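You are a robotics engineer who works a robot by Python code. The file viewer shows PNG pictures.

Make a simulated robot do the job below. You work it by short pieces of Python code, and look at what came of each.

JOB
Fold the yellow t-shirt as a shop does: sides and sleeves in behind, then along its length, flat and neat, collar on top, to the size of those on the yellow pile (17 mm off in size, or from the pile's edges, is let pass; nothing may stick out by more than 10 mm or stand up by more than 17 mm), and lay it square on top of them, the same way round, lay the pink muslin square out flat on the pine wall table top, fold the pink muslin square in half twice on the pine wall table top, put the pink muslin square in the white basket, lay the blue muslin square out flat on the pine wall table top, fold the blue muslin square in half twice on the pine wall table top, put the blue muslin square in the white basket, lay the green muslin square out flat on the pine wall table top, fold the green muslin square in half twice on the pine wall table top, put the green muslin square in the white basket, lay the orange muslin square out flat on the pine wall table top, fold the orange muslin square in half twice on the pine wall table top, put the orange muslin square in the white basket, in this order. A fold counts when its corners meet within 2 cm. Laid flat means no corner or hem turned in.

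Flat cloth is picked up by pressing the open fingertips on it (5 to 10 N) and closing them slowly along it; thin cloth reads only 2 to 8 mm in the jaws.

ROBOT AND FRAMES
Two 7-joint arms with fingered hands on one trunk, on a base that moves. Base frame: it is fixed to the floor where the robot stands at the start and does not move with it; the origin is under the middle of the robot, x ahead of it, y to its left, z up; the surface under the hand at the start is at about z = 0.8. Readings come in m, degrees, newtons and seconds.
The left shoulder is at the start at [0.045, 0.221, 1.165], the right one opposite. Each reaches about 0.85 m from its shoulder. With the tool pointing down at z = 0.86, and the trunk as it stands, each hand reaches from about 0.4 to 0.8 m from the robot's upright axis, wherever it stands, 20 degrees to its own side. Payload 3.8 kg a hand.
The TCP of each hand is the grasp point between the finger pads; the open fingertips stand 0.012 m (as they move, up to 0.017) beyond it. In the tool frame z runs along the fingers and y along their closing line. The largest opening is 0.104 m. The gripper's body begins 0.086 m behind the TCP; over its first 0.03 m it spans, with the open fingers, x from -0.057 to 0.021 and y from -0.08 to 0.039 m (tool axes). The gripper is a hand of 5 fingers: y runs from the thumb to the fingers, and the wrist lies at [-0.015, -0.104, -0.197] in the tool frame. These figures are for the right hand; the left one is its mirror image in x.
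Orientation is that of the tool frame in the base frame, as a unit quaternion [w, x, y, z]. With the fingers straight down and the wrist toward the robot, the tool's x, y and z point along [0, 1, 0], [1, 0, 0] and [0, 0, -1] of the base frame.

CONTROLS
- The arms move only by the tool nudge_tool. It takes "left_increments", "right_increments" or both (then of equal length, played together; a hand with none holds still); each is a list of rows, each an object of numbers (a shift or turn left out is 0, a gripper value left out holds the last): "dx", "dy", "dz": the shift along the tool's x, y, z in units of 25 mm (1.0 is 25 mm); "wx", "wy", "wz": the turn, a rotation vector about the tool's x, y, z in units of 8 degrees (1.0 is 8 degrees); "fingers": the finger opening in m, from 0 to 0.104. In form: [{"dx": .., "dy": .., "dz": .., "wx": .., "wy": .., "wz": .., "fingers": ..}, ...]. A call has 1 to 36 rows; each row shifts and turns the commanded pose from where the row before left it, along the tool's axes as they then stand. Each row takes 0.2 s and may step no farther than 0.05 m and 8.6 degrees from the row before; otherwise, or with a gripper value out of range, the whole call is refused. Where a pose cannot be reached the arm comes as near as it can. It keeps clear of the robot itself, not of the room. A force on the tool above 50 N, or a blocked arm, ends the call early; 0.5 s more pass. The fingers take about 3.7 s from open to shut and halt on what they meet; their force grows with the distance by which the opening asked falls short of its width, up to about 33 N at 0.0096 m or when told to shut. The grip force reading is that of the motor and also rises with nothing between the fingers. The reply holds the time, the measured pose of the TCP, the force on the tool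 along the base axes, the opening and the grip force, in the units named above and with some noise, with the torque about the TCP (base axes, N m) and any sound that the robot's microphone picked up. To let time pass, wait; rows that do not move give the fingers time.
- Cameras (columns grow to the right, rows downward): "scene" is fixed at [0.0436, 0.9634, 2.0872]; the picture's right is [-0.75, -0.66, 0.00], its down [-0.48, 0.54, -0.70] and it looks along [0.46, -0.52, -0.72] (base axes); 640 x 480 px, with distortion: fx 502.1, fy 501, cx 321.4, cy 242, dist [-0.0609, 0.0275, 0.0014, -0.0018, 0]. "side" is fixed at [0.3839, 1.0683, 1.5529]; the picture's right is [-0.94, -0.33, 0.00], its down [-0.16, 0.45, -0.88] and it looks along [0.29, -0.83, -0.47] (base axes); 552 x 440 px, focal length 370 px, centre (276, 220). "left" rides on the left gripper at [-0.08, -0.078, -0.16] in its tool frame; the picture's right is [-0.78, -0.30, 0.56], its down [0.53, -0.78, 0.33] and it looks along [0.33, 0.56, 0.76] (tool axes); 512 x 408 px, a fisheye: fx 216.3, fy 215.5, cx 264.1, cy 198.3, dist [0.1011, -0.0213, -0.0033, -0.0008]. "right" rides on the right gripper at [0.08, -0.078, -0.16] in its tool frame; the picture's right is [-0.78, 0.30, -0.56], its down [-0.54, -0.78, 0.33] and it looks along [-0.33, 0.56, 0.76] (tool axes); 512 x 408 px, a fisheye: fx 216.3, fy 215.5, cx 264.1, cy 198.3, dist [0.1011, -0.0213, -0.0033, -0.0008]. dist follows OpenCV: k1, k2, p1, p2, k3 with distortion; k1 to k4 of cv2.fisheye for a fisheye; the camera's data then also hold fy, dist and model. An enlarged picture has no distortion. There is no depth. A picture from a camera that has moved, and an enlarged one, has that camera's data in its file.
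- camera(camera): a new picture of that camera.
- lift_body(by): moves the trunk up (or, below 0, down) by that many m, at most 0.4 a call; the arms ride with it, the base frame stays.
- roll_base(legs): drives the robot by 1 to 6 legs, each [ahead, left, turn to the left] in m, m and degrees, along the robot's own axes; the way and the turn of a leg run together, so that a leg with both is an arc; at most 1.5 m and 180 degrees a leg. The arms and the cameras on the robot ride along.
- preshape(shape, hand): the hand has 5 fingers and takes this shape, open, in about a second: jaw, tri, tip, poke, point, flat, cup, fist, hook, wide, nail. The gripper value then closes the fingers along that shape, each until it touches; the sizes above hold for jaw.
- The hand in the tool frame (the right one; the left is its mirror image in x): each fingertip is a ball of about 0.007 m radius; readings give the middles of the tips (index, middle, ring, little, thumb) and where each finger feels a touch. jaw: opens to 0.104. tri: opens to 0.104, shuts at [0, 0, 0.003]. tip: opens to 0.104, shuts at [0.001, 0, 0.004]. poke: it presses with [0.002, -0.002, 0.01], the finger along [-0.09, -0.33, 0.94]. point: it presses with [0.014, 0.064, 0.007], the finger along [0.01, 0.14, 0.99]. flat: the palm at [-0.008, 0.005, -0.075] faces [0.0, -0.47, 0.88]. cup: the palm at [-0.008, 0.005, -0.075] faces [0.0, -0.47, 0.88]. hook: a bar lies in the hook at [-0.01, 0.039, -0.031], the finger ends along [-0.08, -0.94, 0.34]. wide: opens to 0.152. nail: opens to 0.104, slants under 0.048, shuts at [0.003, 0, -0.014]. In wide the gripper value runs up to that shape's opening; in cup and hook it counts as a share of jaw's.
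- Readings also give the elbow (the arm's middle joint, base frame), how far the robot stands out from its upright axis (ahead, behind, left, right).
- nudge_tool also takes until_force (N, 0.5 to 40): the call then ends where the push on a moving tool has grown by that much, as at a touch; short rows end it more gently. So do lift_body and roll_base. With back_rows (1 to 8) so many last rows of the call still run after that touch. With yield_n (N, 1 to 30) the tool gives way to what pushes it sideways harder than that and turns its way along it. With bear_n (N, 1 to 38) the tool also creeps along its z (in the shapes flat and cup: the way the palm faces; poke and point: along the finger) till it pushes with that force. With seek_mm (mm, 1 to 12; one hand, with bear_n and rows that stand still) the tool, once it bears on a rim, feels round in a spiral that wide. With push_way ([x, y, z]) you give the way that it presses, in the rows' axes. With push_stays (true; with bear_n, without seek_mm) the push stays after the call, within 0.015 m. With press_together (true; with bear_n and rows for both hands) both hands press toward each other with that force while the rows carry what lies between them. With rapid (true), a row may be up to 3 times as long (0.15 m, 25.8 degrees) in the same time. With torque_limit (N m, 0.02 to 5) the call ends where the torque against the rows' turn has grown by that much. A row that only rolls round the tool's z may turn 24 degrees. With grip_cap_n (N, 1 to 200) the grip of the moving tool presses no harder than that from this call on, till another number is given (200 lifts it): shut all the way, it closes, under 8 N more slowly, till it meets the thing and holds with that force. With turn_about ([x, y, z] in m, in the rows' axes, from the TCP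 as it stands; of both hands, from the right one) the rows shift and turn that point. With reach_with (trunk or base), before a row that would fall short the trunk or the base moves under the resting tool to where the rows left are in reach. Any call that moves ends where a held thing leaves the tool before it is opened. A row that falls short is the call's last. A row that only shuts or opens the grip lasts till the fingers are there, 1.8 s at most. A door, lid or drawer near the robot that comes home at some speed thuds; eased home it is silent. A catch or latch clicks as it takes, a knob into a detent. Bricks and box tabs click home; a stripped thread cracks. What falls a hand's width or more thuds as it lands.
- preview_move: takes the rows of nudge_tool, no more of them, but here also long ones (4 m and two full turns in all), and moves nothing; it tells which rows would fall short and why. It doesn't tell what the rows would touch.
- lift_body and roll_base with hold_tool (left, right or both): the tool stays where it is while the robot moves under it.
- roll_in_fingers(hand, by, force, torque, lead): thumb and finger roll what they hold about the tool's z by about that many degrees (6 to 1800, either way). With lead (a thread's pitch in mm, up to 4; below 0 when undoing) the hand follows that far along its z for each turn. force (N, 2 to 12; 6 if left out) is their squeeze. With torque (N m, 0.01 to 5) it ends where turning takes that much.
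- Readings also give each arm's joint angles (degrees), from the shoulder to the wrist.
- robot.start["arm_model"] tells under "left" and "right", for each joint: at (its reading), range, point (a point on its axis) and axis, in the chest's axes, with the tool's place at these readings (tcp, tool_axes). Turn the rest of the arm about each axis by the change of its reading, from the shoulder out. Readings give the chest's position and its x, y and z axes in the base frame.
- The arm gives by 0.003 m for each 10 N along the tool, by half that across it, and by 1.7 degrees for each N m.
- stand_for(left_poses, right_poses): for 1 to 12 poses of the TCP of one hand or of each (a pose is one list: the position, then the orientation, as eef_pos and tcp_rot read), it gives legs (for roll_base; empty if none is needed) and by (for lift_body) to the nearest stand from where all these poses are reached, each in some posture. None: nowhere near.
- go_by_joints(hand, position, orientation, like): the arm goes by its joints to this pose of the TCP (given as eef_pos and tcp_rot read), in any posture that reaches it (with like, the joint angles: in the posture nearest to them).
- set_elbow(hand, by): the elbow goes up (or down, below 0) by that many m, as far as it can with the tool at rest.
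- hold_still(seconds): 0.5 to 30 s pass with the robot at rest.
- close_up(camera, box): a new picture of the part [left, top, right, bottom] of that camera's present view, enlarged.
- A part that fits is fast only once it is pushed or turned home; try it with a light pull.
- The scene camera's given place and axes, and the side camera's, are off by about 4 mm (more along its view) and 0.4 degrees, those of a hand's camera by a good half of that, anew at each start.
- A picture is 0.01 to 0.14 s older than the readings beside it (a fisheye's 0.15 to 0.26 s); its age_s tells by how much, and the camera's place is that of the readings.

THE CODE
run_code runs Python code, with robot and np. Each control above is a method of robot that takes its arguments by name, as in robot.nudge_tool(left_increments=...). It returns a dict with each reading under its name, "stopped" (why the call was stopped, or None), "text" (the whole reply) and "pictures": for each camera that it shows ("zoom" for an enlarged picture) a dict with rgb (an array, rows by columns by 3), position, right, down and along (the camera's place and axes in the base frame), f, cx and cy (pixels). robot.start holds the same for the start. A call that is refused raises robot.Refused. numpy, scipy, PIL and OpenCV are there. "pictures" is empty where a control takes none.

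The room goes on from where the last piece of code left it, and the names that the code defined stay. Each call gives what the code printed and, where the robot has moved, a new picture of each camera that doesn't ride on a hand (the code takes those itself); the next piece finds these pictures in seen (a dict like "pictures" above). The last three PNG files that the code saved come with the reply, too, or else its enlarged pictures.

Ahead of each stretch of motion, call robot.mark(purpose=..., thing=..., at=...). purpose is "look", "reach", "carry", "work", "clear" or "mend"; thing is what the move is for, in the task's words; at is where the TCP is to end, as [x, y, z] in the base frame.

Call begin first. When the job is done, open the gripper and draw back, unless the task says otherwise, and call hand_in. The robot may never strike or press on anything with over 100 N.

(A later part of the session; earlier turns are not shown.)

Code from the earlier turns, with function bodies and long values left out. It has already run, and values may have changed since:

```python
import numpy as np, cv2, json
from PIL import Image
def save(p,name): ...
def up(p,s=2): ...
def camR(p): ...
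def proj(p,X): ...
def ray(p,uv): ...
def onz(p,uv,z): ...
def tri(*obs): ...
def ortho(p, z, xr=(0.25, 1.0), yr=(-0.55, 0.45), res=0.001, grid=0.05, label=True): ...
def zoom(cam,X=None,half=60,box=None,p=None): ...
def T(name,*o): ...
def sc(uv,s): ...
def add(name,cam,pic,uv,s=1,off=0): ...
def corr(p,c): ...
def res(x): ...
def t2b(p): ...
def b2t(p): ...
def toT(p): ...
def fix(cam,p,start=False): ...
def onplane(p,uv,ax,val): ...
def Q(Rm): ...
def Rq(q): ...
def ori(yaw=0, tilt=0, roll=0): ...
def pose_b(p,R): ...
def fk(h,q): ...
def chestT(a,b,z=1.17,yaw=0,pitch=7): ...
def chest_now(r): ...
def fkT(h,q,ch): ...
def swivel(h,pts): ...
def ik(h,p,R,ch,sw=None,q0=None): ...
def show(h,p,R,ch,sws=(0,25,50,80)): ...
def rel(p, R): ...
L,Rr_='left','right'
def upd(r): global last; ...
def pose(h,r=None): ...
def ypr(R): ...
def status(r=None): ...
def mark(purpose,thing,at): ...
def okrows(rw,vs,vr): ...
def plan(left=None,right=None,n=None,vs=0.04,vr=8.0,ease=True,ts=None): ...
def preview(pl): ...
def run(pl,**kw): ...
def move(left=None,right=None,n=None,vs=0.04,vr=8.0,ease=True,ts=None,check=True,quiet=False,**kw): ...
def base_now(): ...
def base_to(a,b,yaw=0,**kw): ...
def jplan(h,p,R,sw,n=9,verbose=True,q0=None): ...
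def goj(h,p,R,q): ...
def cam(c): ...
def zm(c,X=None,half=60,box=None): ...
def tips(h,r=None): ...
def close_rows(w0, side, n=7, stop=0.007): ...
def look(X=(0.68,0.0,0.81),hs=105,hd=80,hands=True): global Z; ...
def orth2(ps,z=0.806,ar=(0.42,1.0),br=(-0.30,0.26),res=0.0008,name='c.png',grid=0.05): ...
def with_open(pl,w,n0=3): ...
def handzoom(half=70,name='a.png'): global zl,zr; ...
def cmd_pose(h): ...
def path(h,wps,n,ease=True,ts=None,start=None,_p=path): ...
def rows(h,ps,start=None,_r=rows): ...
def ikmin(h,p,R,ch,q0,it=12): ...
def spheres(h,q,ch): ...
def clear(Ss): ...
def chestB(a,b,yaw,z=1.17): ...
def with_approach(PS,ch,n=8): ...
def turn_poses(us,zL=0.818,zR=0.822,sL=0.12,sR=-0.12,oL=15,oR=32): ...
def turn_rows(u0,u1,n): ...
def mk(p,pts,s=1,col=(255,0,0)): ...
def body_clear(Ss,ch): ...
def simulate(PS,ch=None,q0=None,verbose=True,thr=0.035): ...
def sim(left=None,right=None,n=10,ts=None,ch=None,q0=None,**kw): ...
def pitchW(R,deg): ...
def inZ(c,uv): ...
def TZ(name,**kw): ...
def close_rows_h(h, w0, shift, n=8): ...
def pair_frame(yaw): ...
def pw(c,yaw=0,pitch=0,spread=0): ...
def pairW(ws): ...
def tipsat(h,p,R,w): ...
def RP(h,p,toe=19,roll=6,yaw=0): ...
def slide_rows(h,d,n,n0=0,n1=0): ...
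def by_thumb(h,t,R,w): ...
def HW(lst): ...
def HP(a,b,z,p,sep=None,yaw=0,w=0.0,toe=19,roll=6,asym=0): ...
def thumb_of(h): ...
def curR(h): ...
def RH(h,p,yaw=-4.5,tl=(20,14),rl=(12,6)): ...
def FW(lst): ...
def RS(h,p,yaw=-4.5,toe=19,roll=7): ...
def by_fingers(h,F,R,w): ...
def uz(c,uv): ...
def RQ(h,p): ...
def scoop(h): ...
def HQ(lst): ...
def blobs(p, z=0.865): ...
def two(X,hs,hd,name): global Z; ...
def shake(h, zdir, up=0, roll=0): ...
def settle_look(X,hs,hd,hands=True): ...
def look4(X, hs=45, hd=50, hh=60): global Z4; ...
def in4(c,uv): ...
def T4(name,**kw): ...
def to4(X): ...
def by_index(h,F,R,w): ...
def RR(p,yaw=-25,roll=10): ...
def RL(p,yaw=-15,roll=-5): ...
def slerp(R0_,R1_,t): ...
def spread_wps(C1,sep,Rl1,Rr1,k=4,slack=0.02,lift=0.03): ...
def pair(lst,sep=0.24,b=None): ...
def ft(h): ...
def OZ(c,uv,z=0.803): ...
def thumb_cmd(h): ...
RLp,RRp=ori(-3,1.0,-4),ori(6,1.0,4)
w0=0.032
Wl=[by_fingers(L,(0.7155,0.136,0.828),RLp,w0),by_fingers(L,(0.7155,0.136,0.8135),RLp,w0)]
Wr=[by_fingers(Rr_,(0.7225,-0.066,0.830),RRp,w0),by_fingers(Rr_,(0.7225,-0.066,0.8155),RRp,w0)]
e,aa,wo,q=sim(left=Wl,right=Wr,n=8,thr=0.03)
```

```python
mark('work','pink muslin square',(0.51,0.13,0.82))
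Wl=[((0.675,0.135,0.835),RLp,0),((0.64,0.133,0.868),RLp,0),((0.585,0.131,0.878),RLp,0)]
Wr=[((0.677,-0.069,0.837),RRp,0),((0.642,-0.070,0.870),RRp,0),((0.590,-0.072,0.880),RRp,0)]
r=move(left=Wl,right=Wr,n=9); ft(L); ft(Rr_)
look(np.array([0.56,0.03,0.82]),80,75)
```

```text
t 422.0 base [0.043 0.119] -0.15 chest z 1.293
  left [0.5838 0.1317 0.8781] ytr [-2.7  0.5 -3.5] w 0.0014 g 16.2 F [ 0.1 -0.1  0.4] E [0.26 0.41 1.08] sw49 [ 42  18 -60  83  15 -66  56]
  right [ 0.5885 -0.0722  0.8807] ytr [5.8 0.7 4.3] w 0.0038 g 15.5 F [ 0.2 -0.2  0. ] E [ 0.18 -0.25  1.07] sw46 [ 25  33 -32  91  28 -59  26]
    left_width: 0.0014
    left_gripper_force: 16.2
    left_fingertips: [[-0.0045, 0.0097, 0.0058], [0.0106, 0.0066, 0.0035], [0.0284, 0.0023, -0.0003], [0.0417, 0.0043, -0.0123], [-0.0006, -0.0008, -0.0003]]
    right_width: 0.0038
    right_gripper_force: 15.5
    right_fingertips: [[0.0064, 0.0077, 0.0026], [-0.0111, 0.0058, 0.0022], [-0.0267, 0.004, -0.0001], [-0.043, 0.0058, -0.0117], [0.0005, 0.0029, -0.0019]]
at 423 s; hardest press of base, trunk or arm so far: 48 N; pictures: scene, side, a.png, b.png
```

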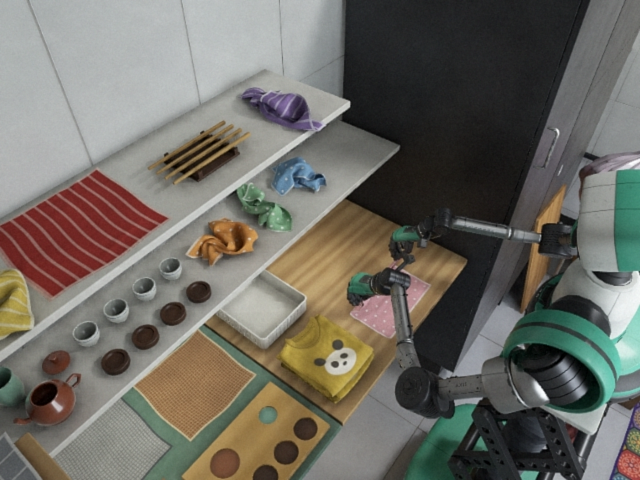

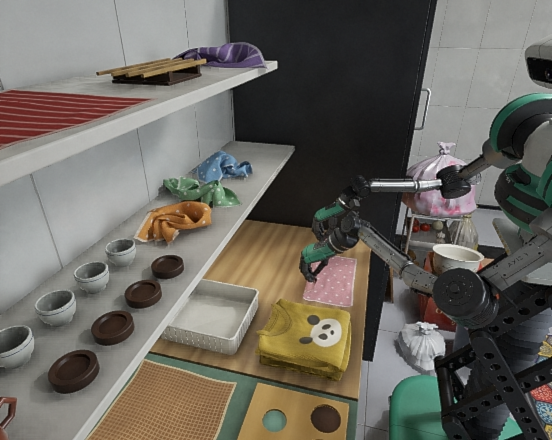

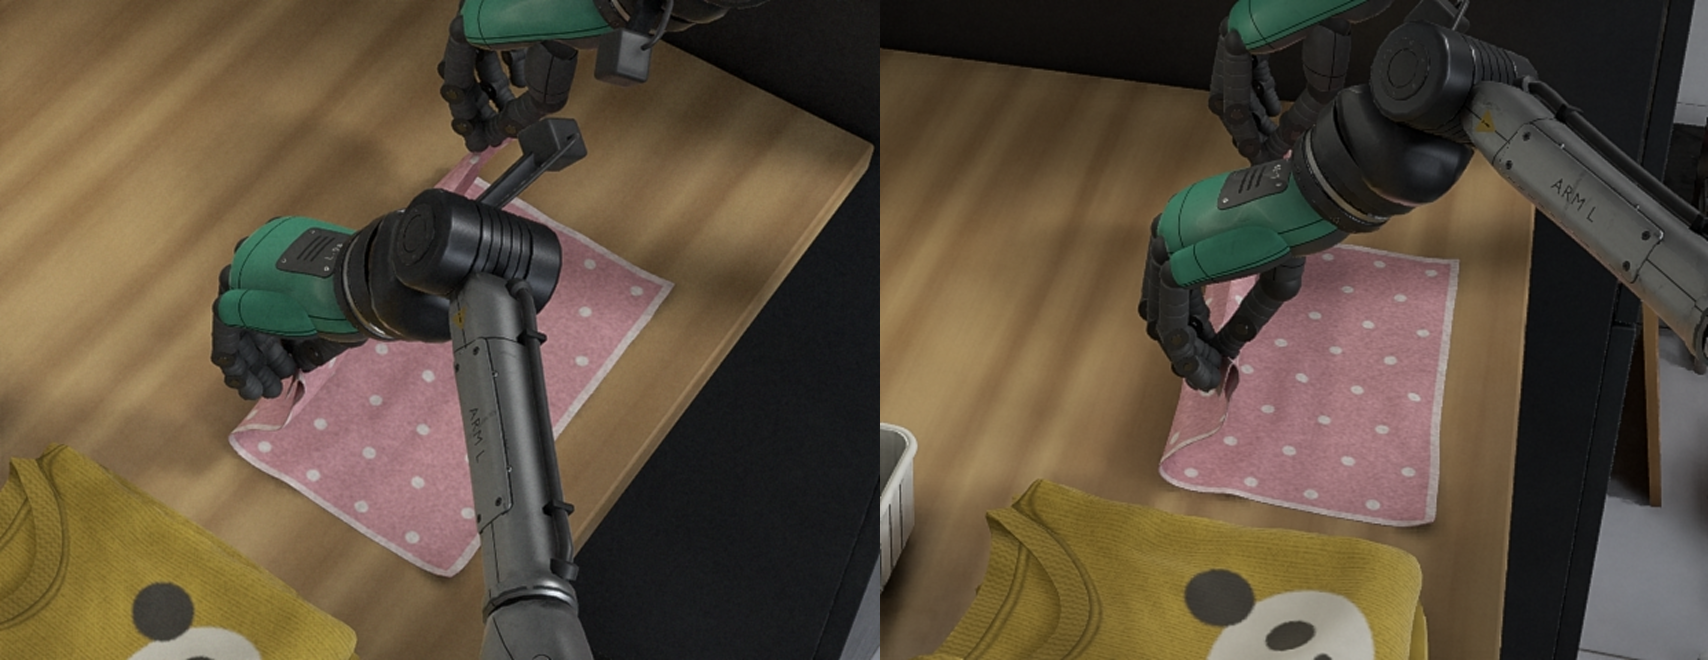

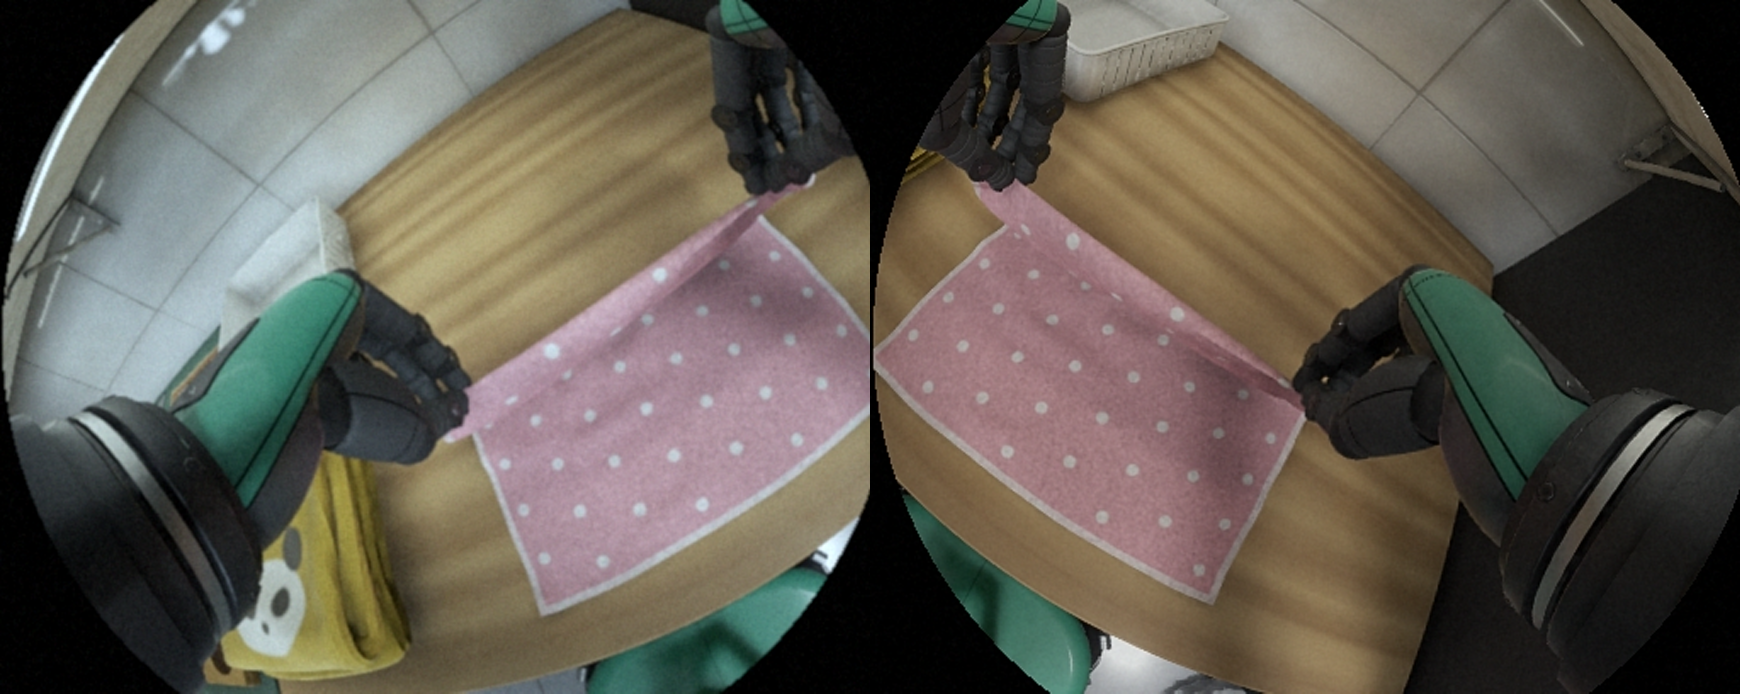

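```python
NL=TZ('NL',scene=(453,577),side=(1435,523),left=(543,615))
NR=TZ('NR',scene=(675,286),side=(1459,261),right=(1212,603))
for c,uv in (('scene',(453,577)),('side',(1435,523)),('left',(543,615)),('scene',(675,286)),('side',(1459,261)),('right',(1212,603))): OZ(c,uv,0.802)
TZ('ridge dot1',left=(552,351),right=(1073,242)); TZ('ridge dot2',left=(659,274),right=(1177,314))
z1=zm('side',np.array([0.59,0.15,0.85]),22); z2=zm('scene',np.array([0.59,0.15,0.85]),24)
save(np.hstack([cv2.resize(z['rgb'],(800,620),interpolation=cv2.INTER_CUBIC) for z in (z1,z2)]),'c.png')
```

```text
NL [0.4644 0.1618 0.8066] [array([1.3, 0.6]), array([ 0.6, -0.2]), array([-0.8, -1.1])]
NR [ 0.4704 -0.0992  0.8022] [array([-0.5, -0.2]), array([0.3, 0.3]), array([0.1, 0.4])]
scene [0.467 0.159 0.802]
side [0.465 0.157 0.802]
left [0.462 0.163 0.802]
scene [ 0.47  -0.099  0.802]
side [ 0.471 -0.1    0.802]
right [ 0.471 -0.099  0.802]
ridge dot1 [0.5803 0.0748 0.8793] [array([-0.7, -1.1]), array([-0.8,  1. ])]
ridge dot2 [0.5838 0.0106 0.8776] [array([-1. , -1.4]), array([-1. ,  1.3])]
at 423 s; hardest press of base, trunk or arm so far: 48 N; pictures: c.png
```

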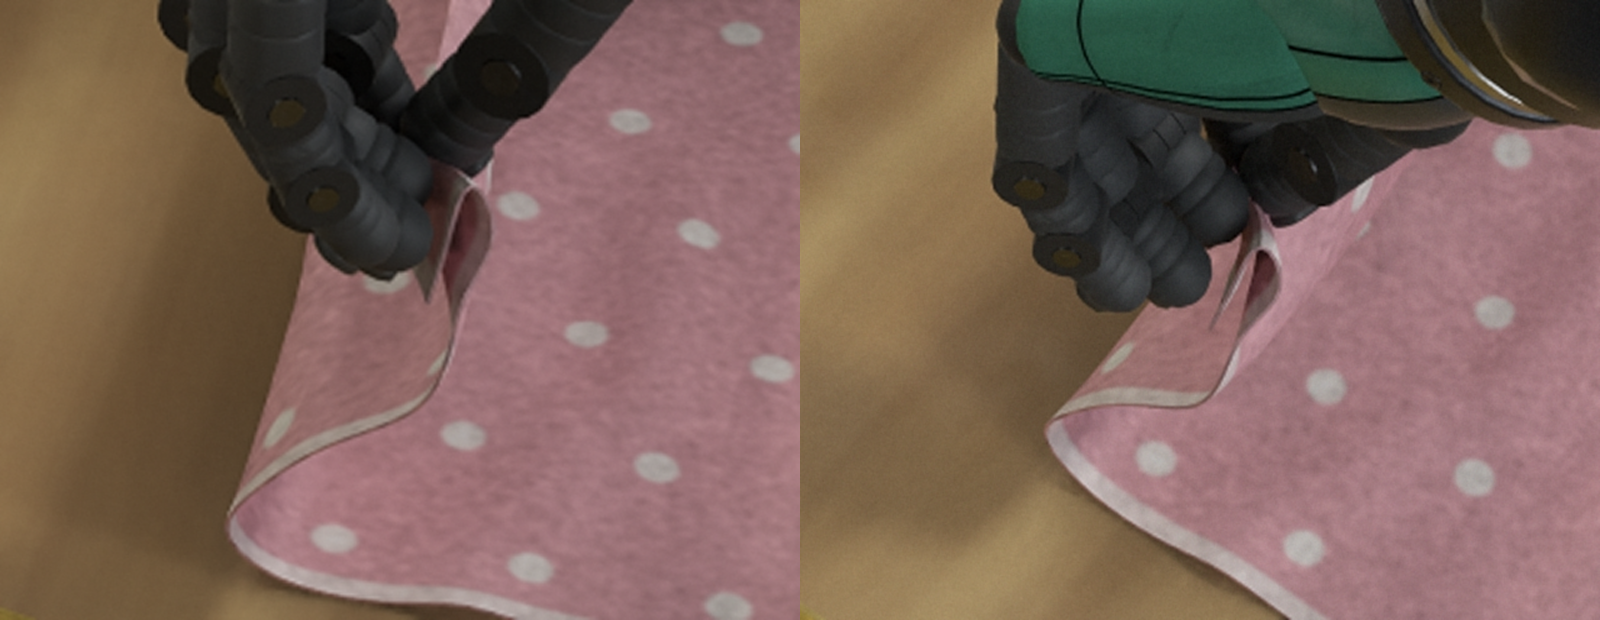

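```python
Wl=[((0.535,0.132,0.858),RLp,0),((0.503,0.132,0.821),RLp,0)]
Wr=[((0.541,-0.072,0.860),RRp,0),((0.509,-0.072,0.824),RRp,0)]
e,aa,wo,q=sim(left=Wl,right=Wr,n=8,thr=0.03)
r=move(left=Wl,right=Wr,n=7)
look(np.array([0.53,0.03,0.81]),70,65)
```

```text
err {'left': 0, 'right': 0} arm-arm (0.029, 'cam', 'cam', 0) {}
   left [ 31.  24. -64.  93.   5. -64.  65.] sw48 E [0.21 0.43 1.06]
   right [  9.  38. -32. 101.  20. -52.  33.] sw49 E [ 0.12 -0.27  1.06]
t 424.9 base [0.043 0.119] -0.15 chest z 1.292
  left [0.5031 0.1315 0.821 ] ytr [-3.3  1.  -4. ] w 0.0014 g 15.7 F [ 0.3 -0.1  0.6] E [0.21 0.44 1.06] sw48 [ 31  24 -65  94   5 -64  65]
  right [ 0.5094 -0.0726  0.8237] ytr [5.8 1.  4. ] w 0.0 g 2.7 F [ 0.4 -0.5  0. ] E [ 0.12 -0.27  1.06] sw49 [  9  38 -32 101  20 -52  33]
at 431 s; hardest press of base, trunk or arm so far: 48 N; pictures: scene, side, a.png, b.png
```

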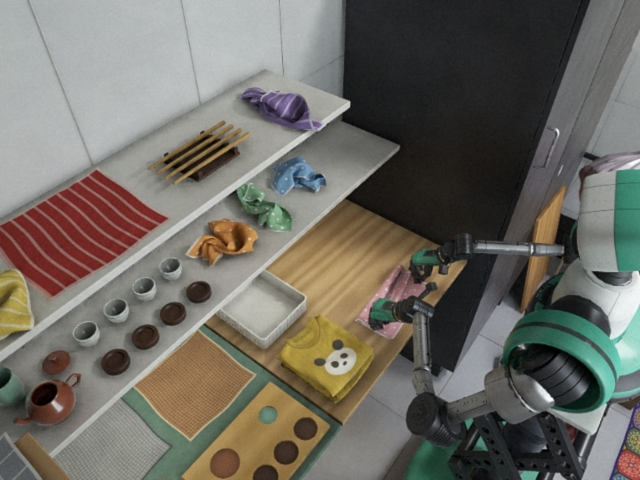

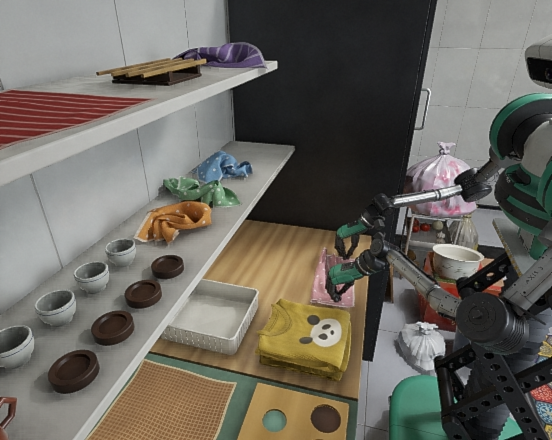

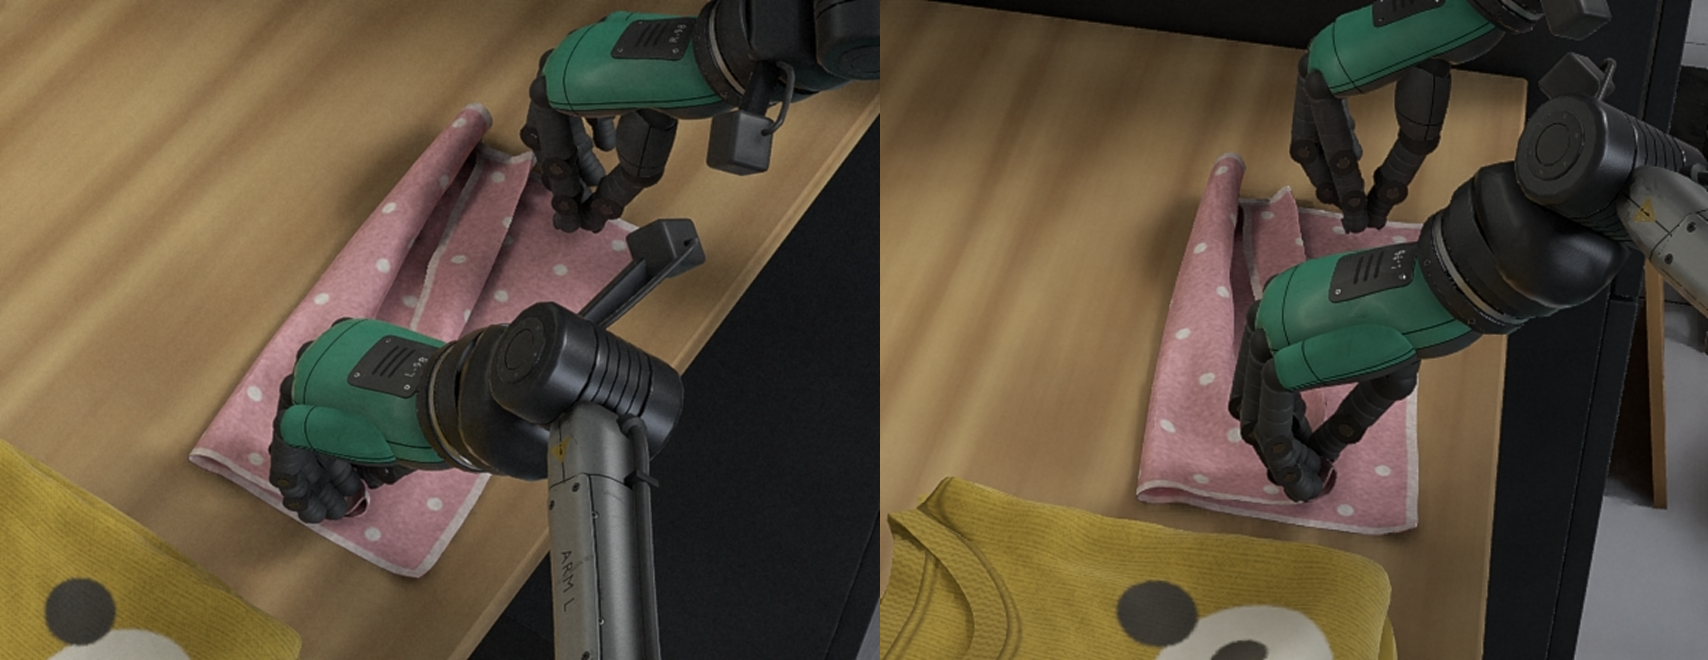

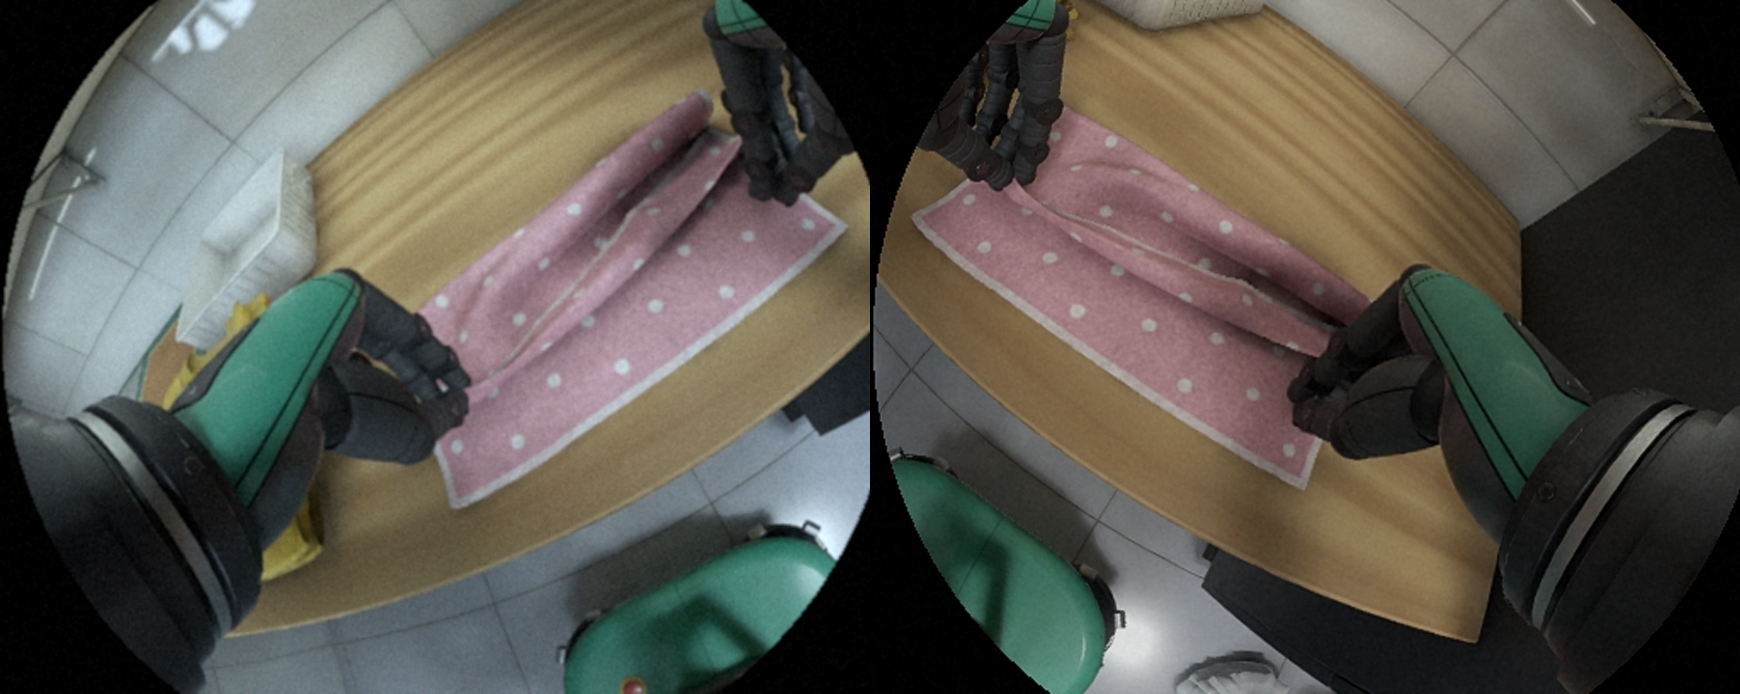

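```python
ft(L); ft(Rr_)
look4(np.array([0.56,-0.08,0.815]),24,22,40)
```

```text
left_width: 0.0014
    left_gripper_force: 15.7
    left_fingertips: [[-0.0055, 0.0122, 0.0051], [0.0106, 0.0066, 0.0035], [0.0284, 0.0023, -0.0003], [0.0417, 0.0043, -0.0123], [-0.0014, 0.0001, 0.0001]]
    right_width: 0.0
    right_gripper_force: 2.7
    right_fingertips: [[0.0062, 0.0021, 0.0041], [-0.0107, 0.0027, 0.0046], [-0.028, 0.0041, -0.0001], [-0.0436, 0.005, -0.0115], [-0.0004, -0.0068, 0.0033]]
at 435 s; hardest press of base, trunk or arm so far: 48 N; pictures: a.png, b.png
```

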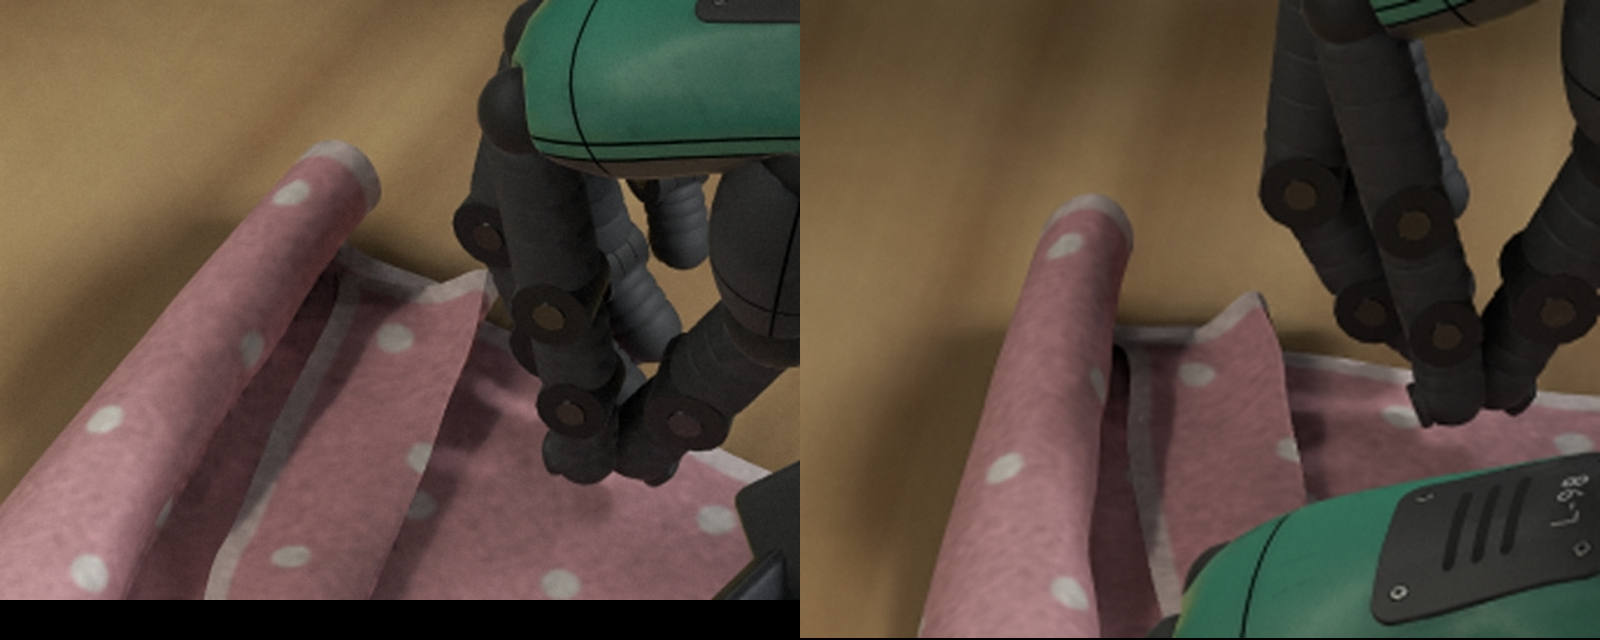

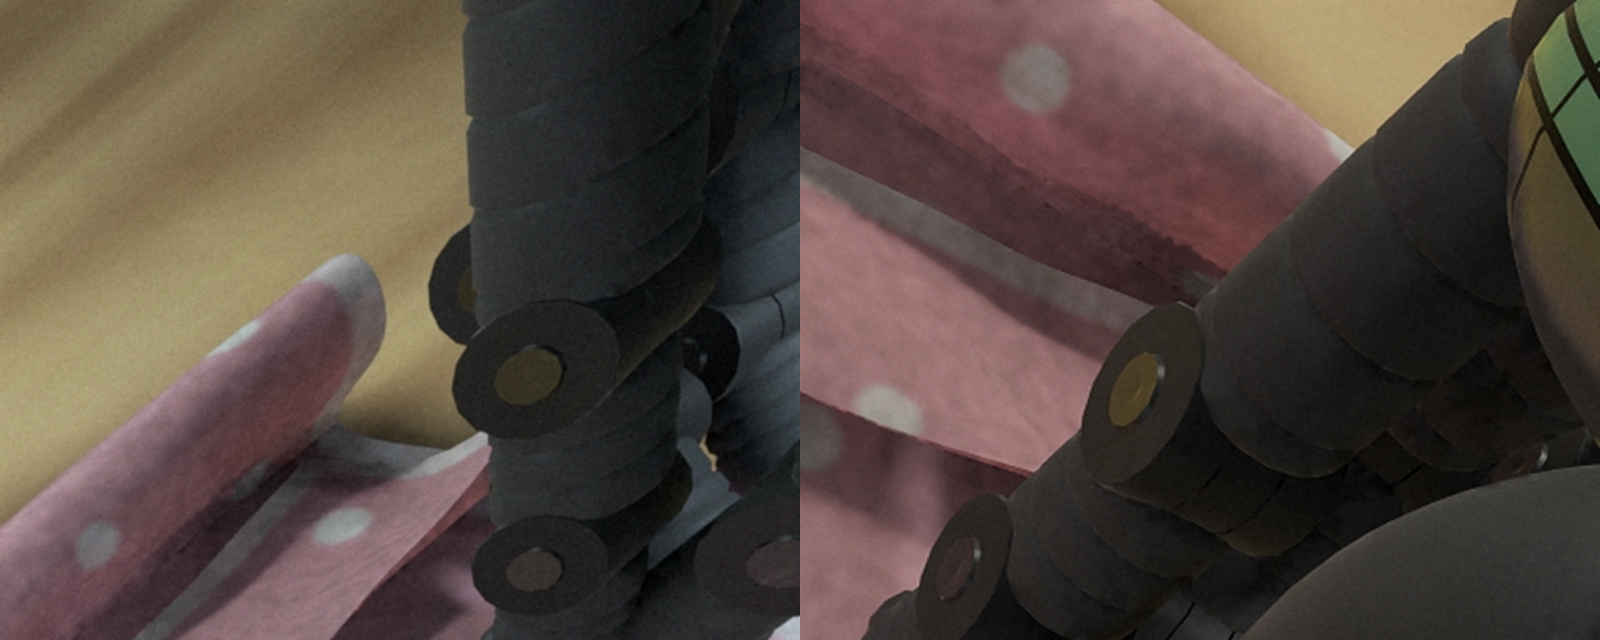

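```python
mark('clear','pink muslin square',(0.50,0.132,0.86))
Wl=[((0.502,0.132,0.824),RLp,0.022),((0.498,0.132,0.838),RLp,0.04),((0.498,0.132,0.862),RLp,0.042)]
Wr=[((0.515,-0.072,0.84),RRp,0.02),((0.53,-0.072,0.858),RRp,0.036),((0.54,-0.072,0.864),RRp,0.036)]
r=move(left=Wl,right=Wr,n=11,ease=False,ts=[0.4,0.72,1.0])
look(np.array([0.53,0.03,0.81]),70,65)
```

```text
t 437.6 base [0.043 0.119] -0.15 chest z 1.292
  left [0.498  0.1322 0.862 ] ytr [-2.9  1.2 -4.3] w 0.0409 g 0.0 F [ 0.3 -0.2  0.4] E [0.21 0.44 1.06] sw47 [ 32  26 -62 101   7 -70  64]
  right [ 0.5397 -0.0716  0.8632] ytr [6.3 0.9 3.9] w 0.0339 g 0.2 F [ 0.3 -0.3 -0.1] E [ 0.14 -0.26  1.06] sw48 [ 16  37 -31 101  25 -57  30]
at 438 s; hardest press of base, trunk or arm so far: 48 N; pictures: scene, side, a.png, b.png
```

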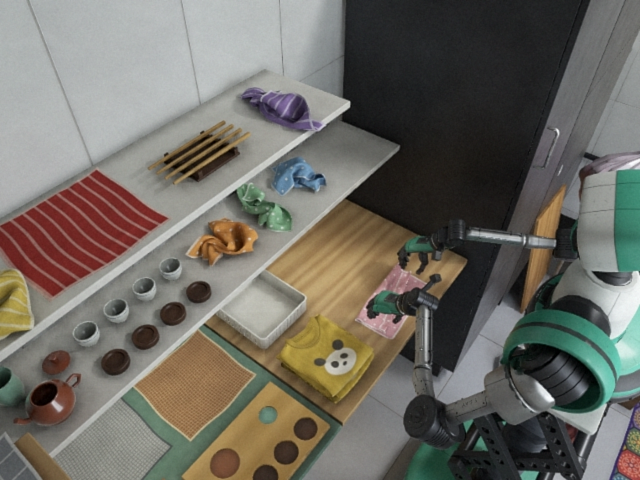

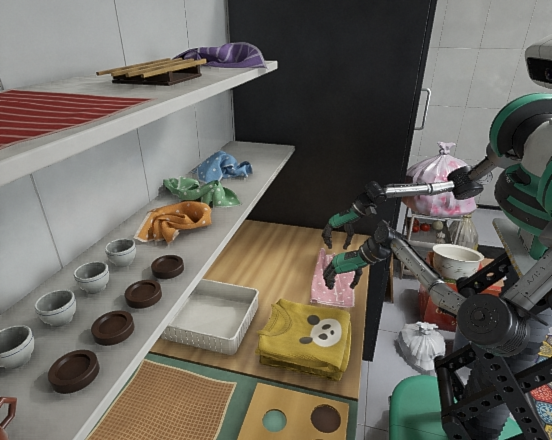

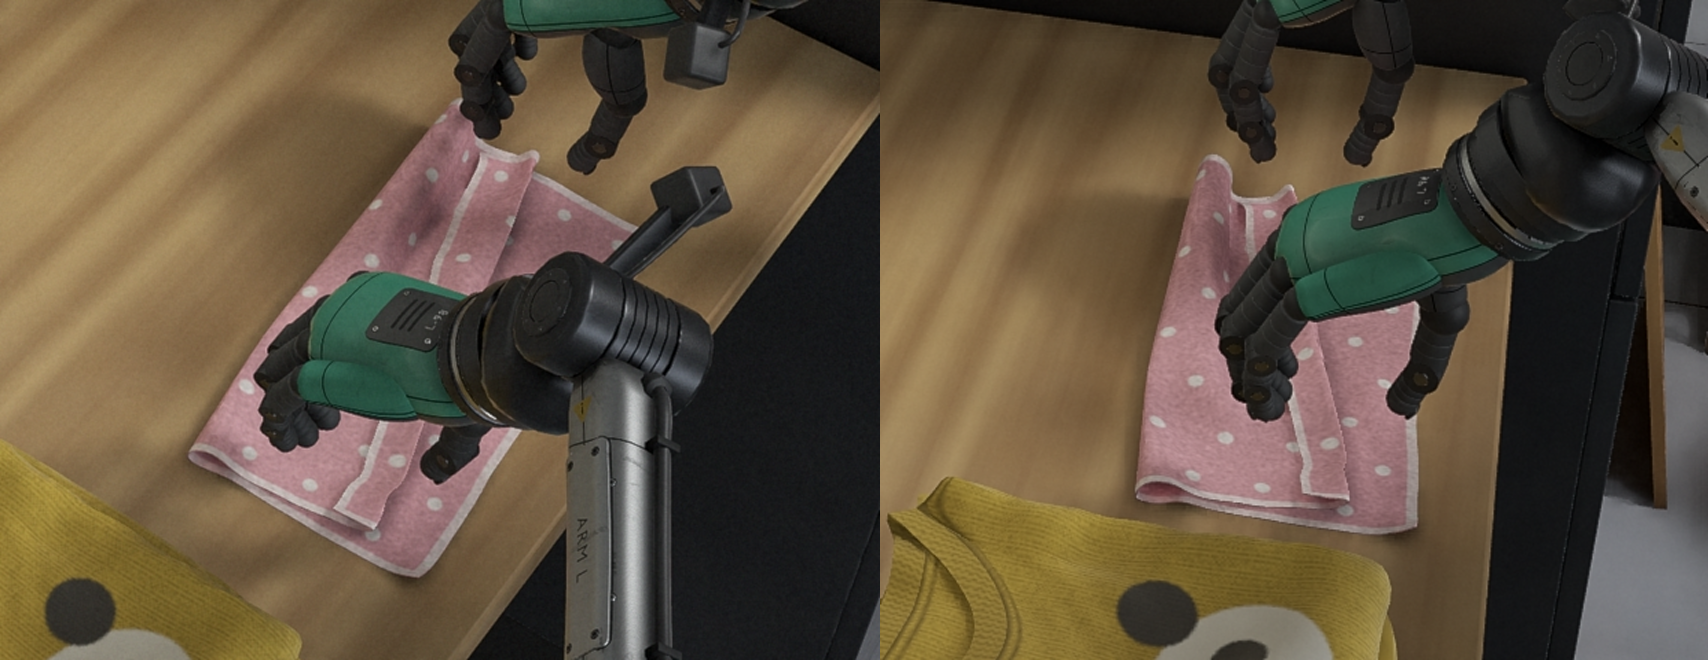

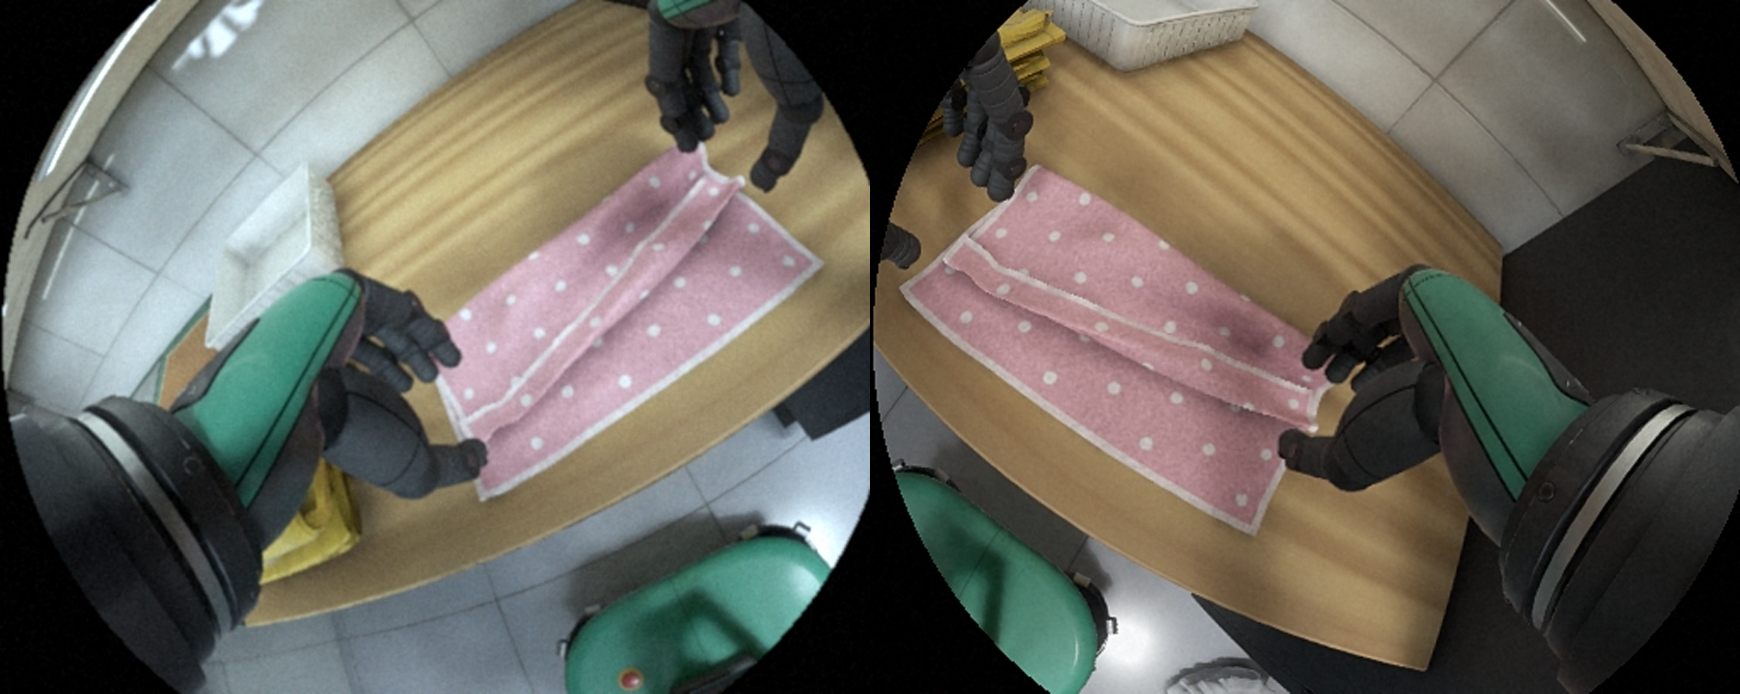

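```python
look4(np.array([0.51,0.135,0.812]),22,22,45)
ZL=Z4
ia=np.array(Image.open('a.png')) if 'Image' in globals() else None
import shutil; shutil.copy('a.png','c.png')
Z4r={c:zm(c,np.array([0.55,-0.07,0.812]),h) for c,h in(('left',35),('right',50))}
save(np.hstack([cv2.resize(Z4r[c]['rgb'],(800,638),interpolation=cv2.INTER_CUBIC) for c in Z4r]),'c.png')
```

```text
at 438 s; hardest press of base, trunk or arm so far: 48 N; pictures: a.png, b.png, c.png
```

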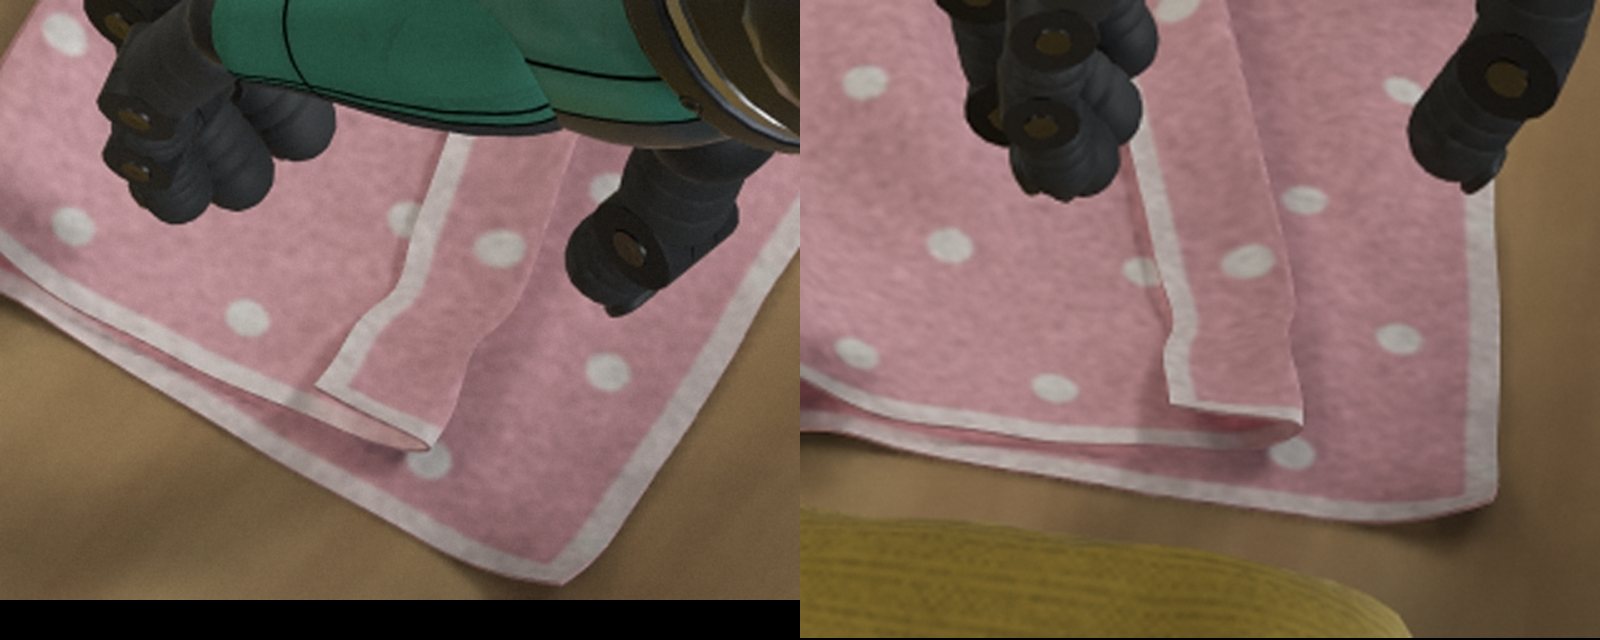

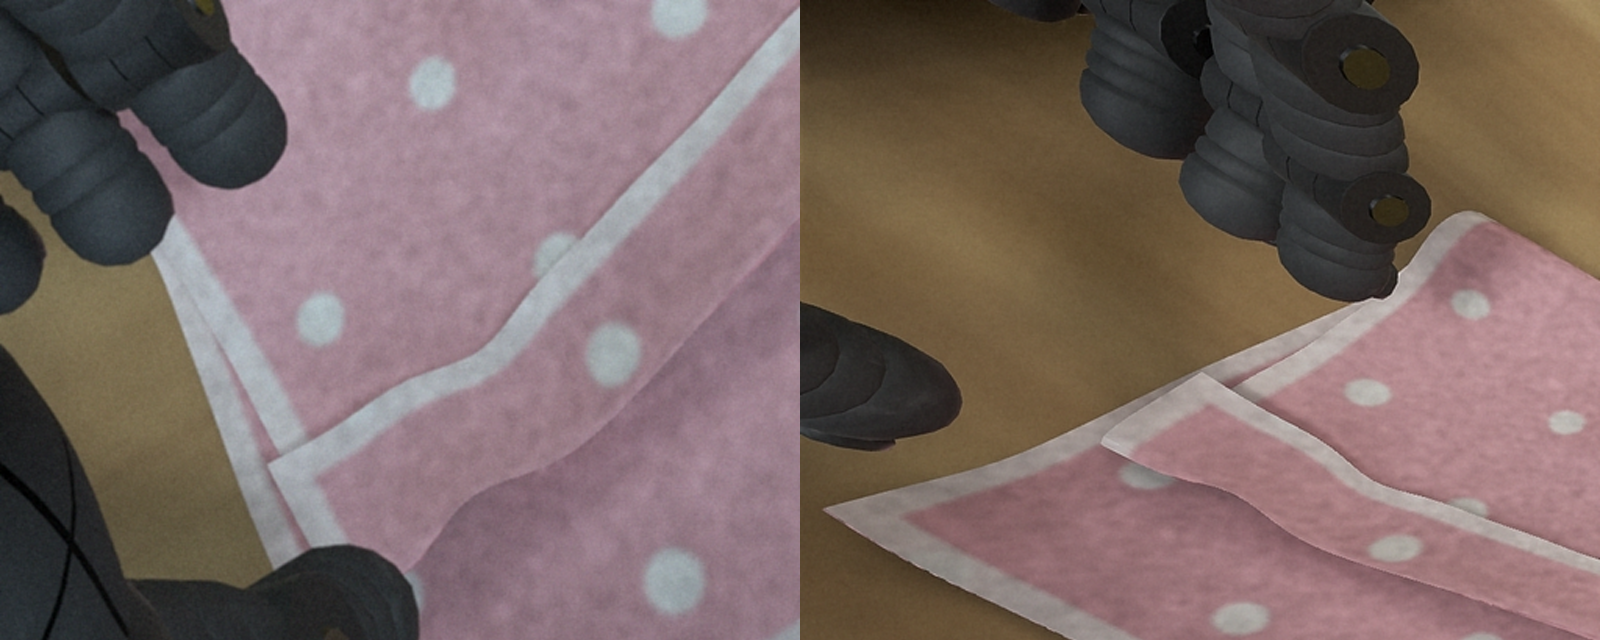

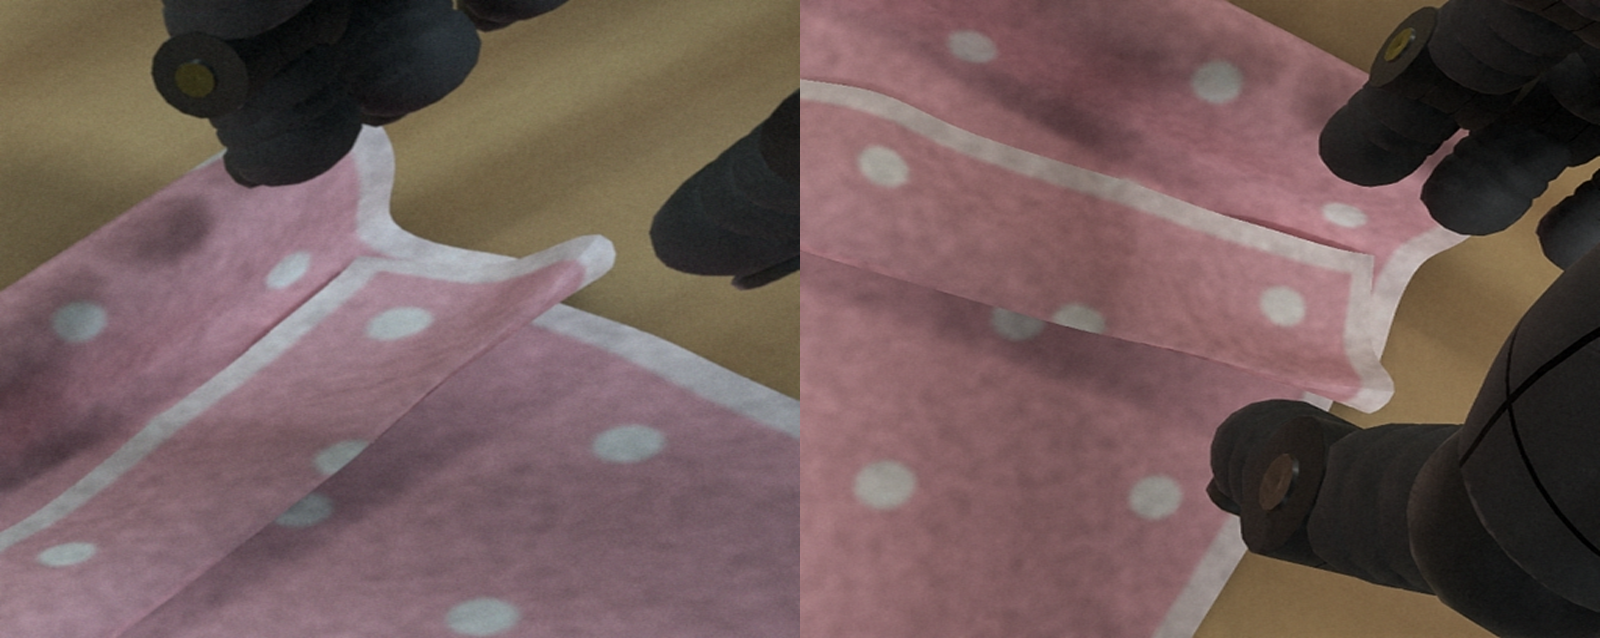

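```python
T4('L flap corner',scene=(315,385),side=(1171,403),left=(268,462),right=(1202,372))
T4('L apex',scene=(430,447),side=(1303,420),right=(1101,441))
T4('L flap dot',scene=(500,249),side=(1247,261),left=(613,354),right=(1395,547))
T4('top dot',scene=(248,318),side=(1054,388),left=(320,319),right=(1368,393))
T4('top dot2',side=(950,245),left=(432,82),right=(1567,422))
T4('bottom dot',scene=(607,372),side=(1399,338),left=(674,581),right=(1241,619))
T4('NL',scene=(563,585),side=(1497,498),right=(824,511))
def inr(c,uv): return (Z4r[c],sc((uv[0]-(800 if c=='right' else 0),uv[1]),800/Z4r[c]['rgb'].shape[1]))
T('R flap corner',inr('left',(362,256)),inr('right',(1372,254)))
T('R flap dot',inr('left',(398,324)),inr('right',(1282,305)))
T('R apex',inr('left',(610,250)),inr('right',(1390,400)))
T('R apex dot',inr('left',(342,457)),inr('right',(1079,320)))
T('R flap dot2',inr('left',(67,554)),inr('right',(884,166)))
T('R valley dot',inr('left',(289,270)),inr('right',(1344,214)))
T('R valley dot2',inr('left',(79,321)),inr('right',(1217,82)))
T('R bottom dot',inr('left',(628,442)),inr('right',(1155,497)))
T('R bottom dot2',inr('left',(482,617)),inr('right',(885,484)))
```

```text
L flap corner [0.5123 0.1573 0.812 ] [array([5.8, 3.7]), array([4.6, 0.8]), array([-12.1,  -1.6]), array([10.7,  3.7])]
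L apex [0.4911 0.1556 0.8114] [array([3.1, 1.5]), array([3.5, 1.6]), array([ 4.7, -2.9])]
L flap dot [0.5042 0.1104 0.8058] [array([6.2, 3.1]), array([5.8, 1.6]), array([-15.1,  -4.6]), array([7.8, 3.1])]
top dot [0.5321 0.1463 0.8014] [array([5.2, 3.9]), array([5.3, 1.4]), array([-11.9,  -2.7]), array([8.2, 3.4])]
top dot2 [0.554  0.116  0.8032] [array([6.3, 1.2]), array([-12.4,  -0.8]), array([5.8, 4.8])]
bottom dot [0.4774 0.1174 0.8007] [array([7.6, 3.6]), array([5.9, 1.2]), array([-14.1,  -6.1]), array([8.5, 1.3])]
NL [0.4591 0.1643 0.8099] [array([4.3, 2.5]), array([2.7, 0.5]), array([ 6.5, -3.8])]
R flap corner [ 0.5606 -0.0732  0.8417] [array([-19.8, -11.4]), array([-7.4, 21.1])]
R flap dot [ 0.5441 -0.0642  0.846 ] [array([-20.4, -10.5]), array([-6.9, 21.2])]
R apex [ 0.5383 -0.0825  0.847 ] [array([-35.3, -19.2]), array([-12.8,  34.7])]
R apex dot [ 0.5244 -0.0414  0.8547] [array([-14.9,  -6.8]), array([-4.6, 15.9])]
R flap dot2 [ 0.5278 -0.0126  0.8593] [array([3.6, 1.6]), array([ 0.8, -4.2])]
R valley dot [ 0.564  -0.0667  0.8422] [array([-14.8,  -8.3]), array([-5.3, 16.1])]
R valley dot2 [ 0.5648 -0.0397  0.8537] [array([-1.6, -1. ]), array([-0.7,  2. ])]
R bottom dot [ 0.511  -0.0607  0.8503] [array([-33.6, -14.4]), array([-10. ,  32.1])]
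R bottom dot2 [ 0.4964 -0.0333  0.8567] [array([-21.5,  -8.8]), array([-6.5, 22. ])]
at 438 s; hardest press of base, trunk or arm so far: 48 N; pictures: none, as the robot has not moved
```

```python
look4(np.array([0.55,-0.07,0.812]),22,20,45)
```

```text
at 438 s; hardest press of base, trunk or arm so far: 48 N; pictures: a.png, b.png
```

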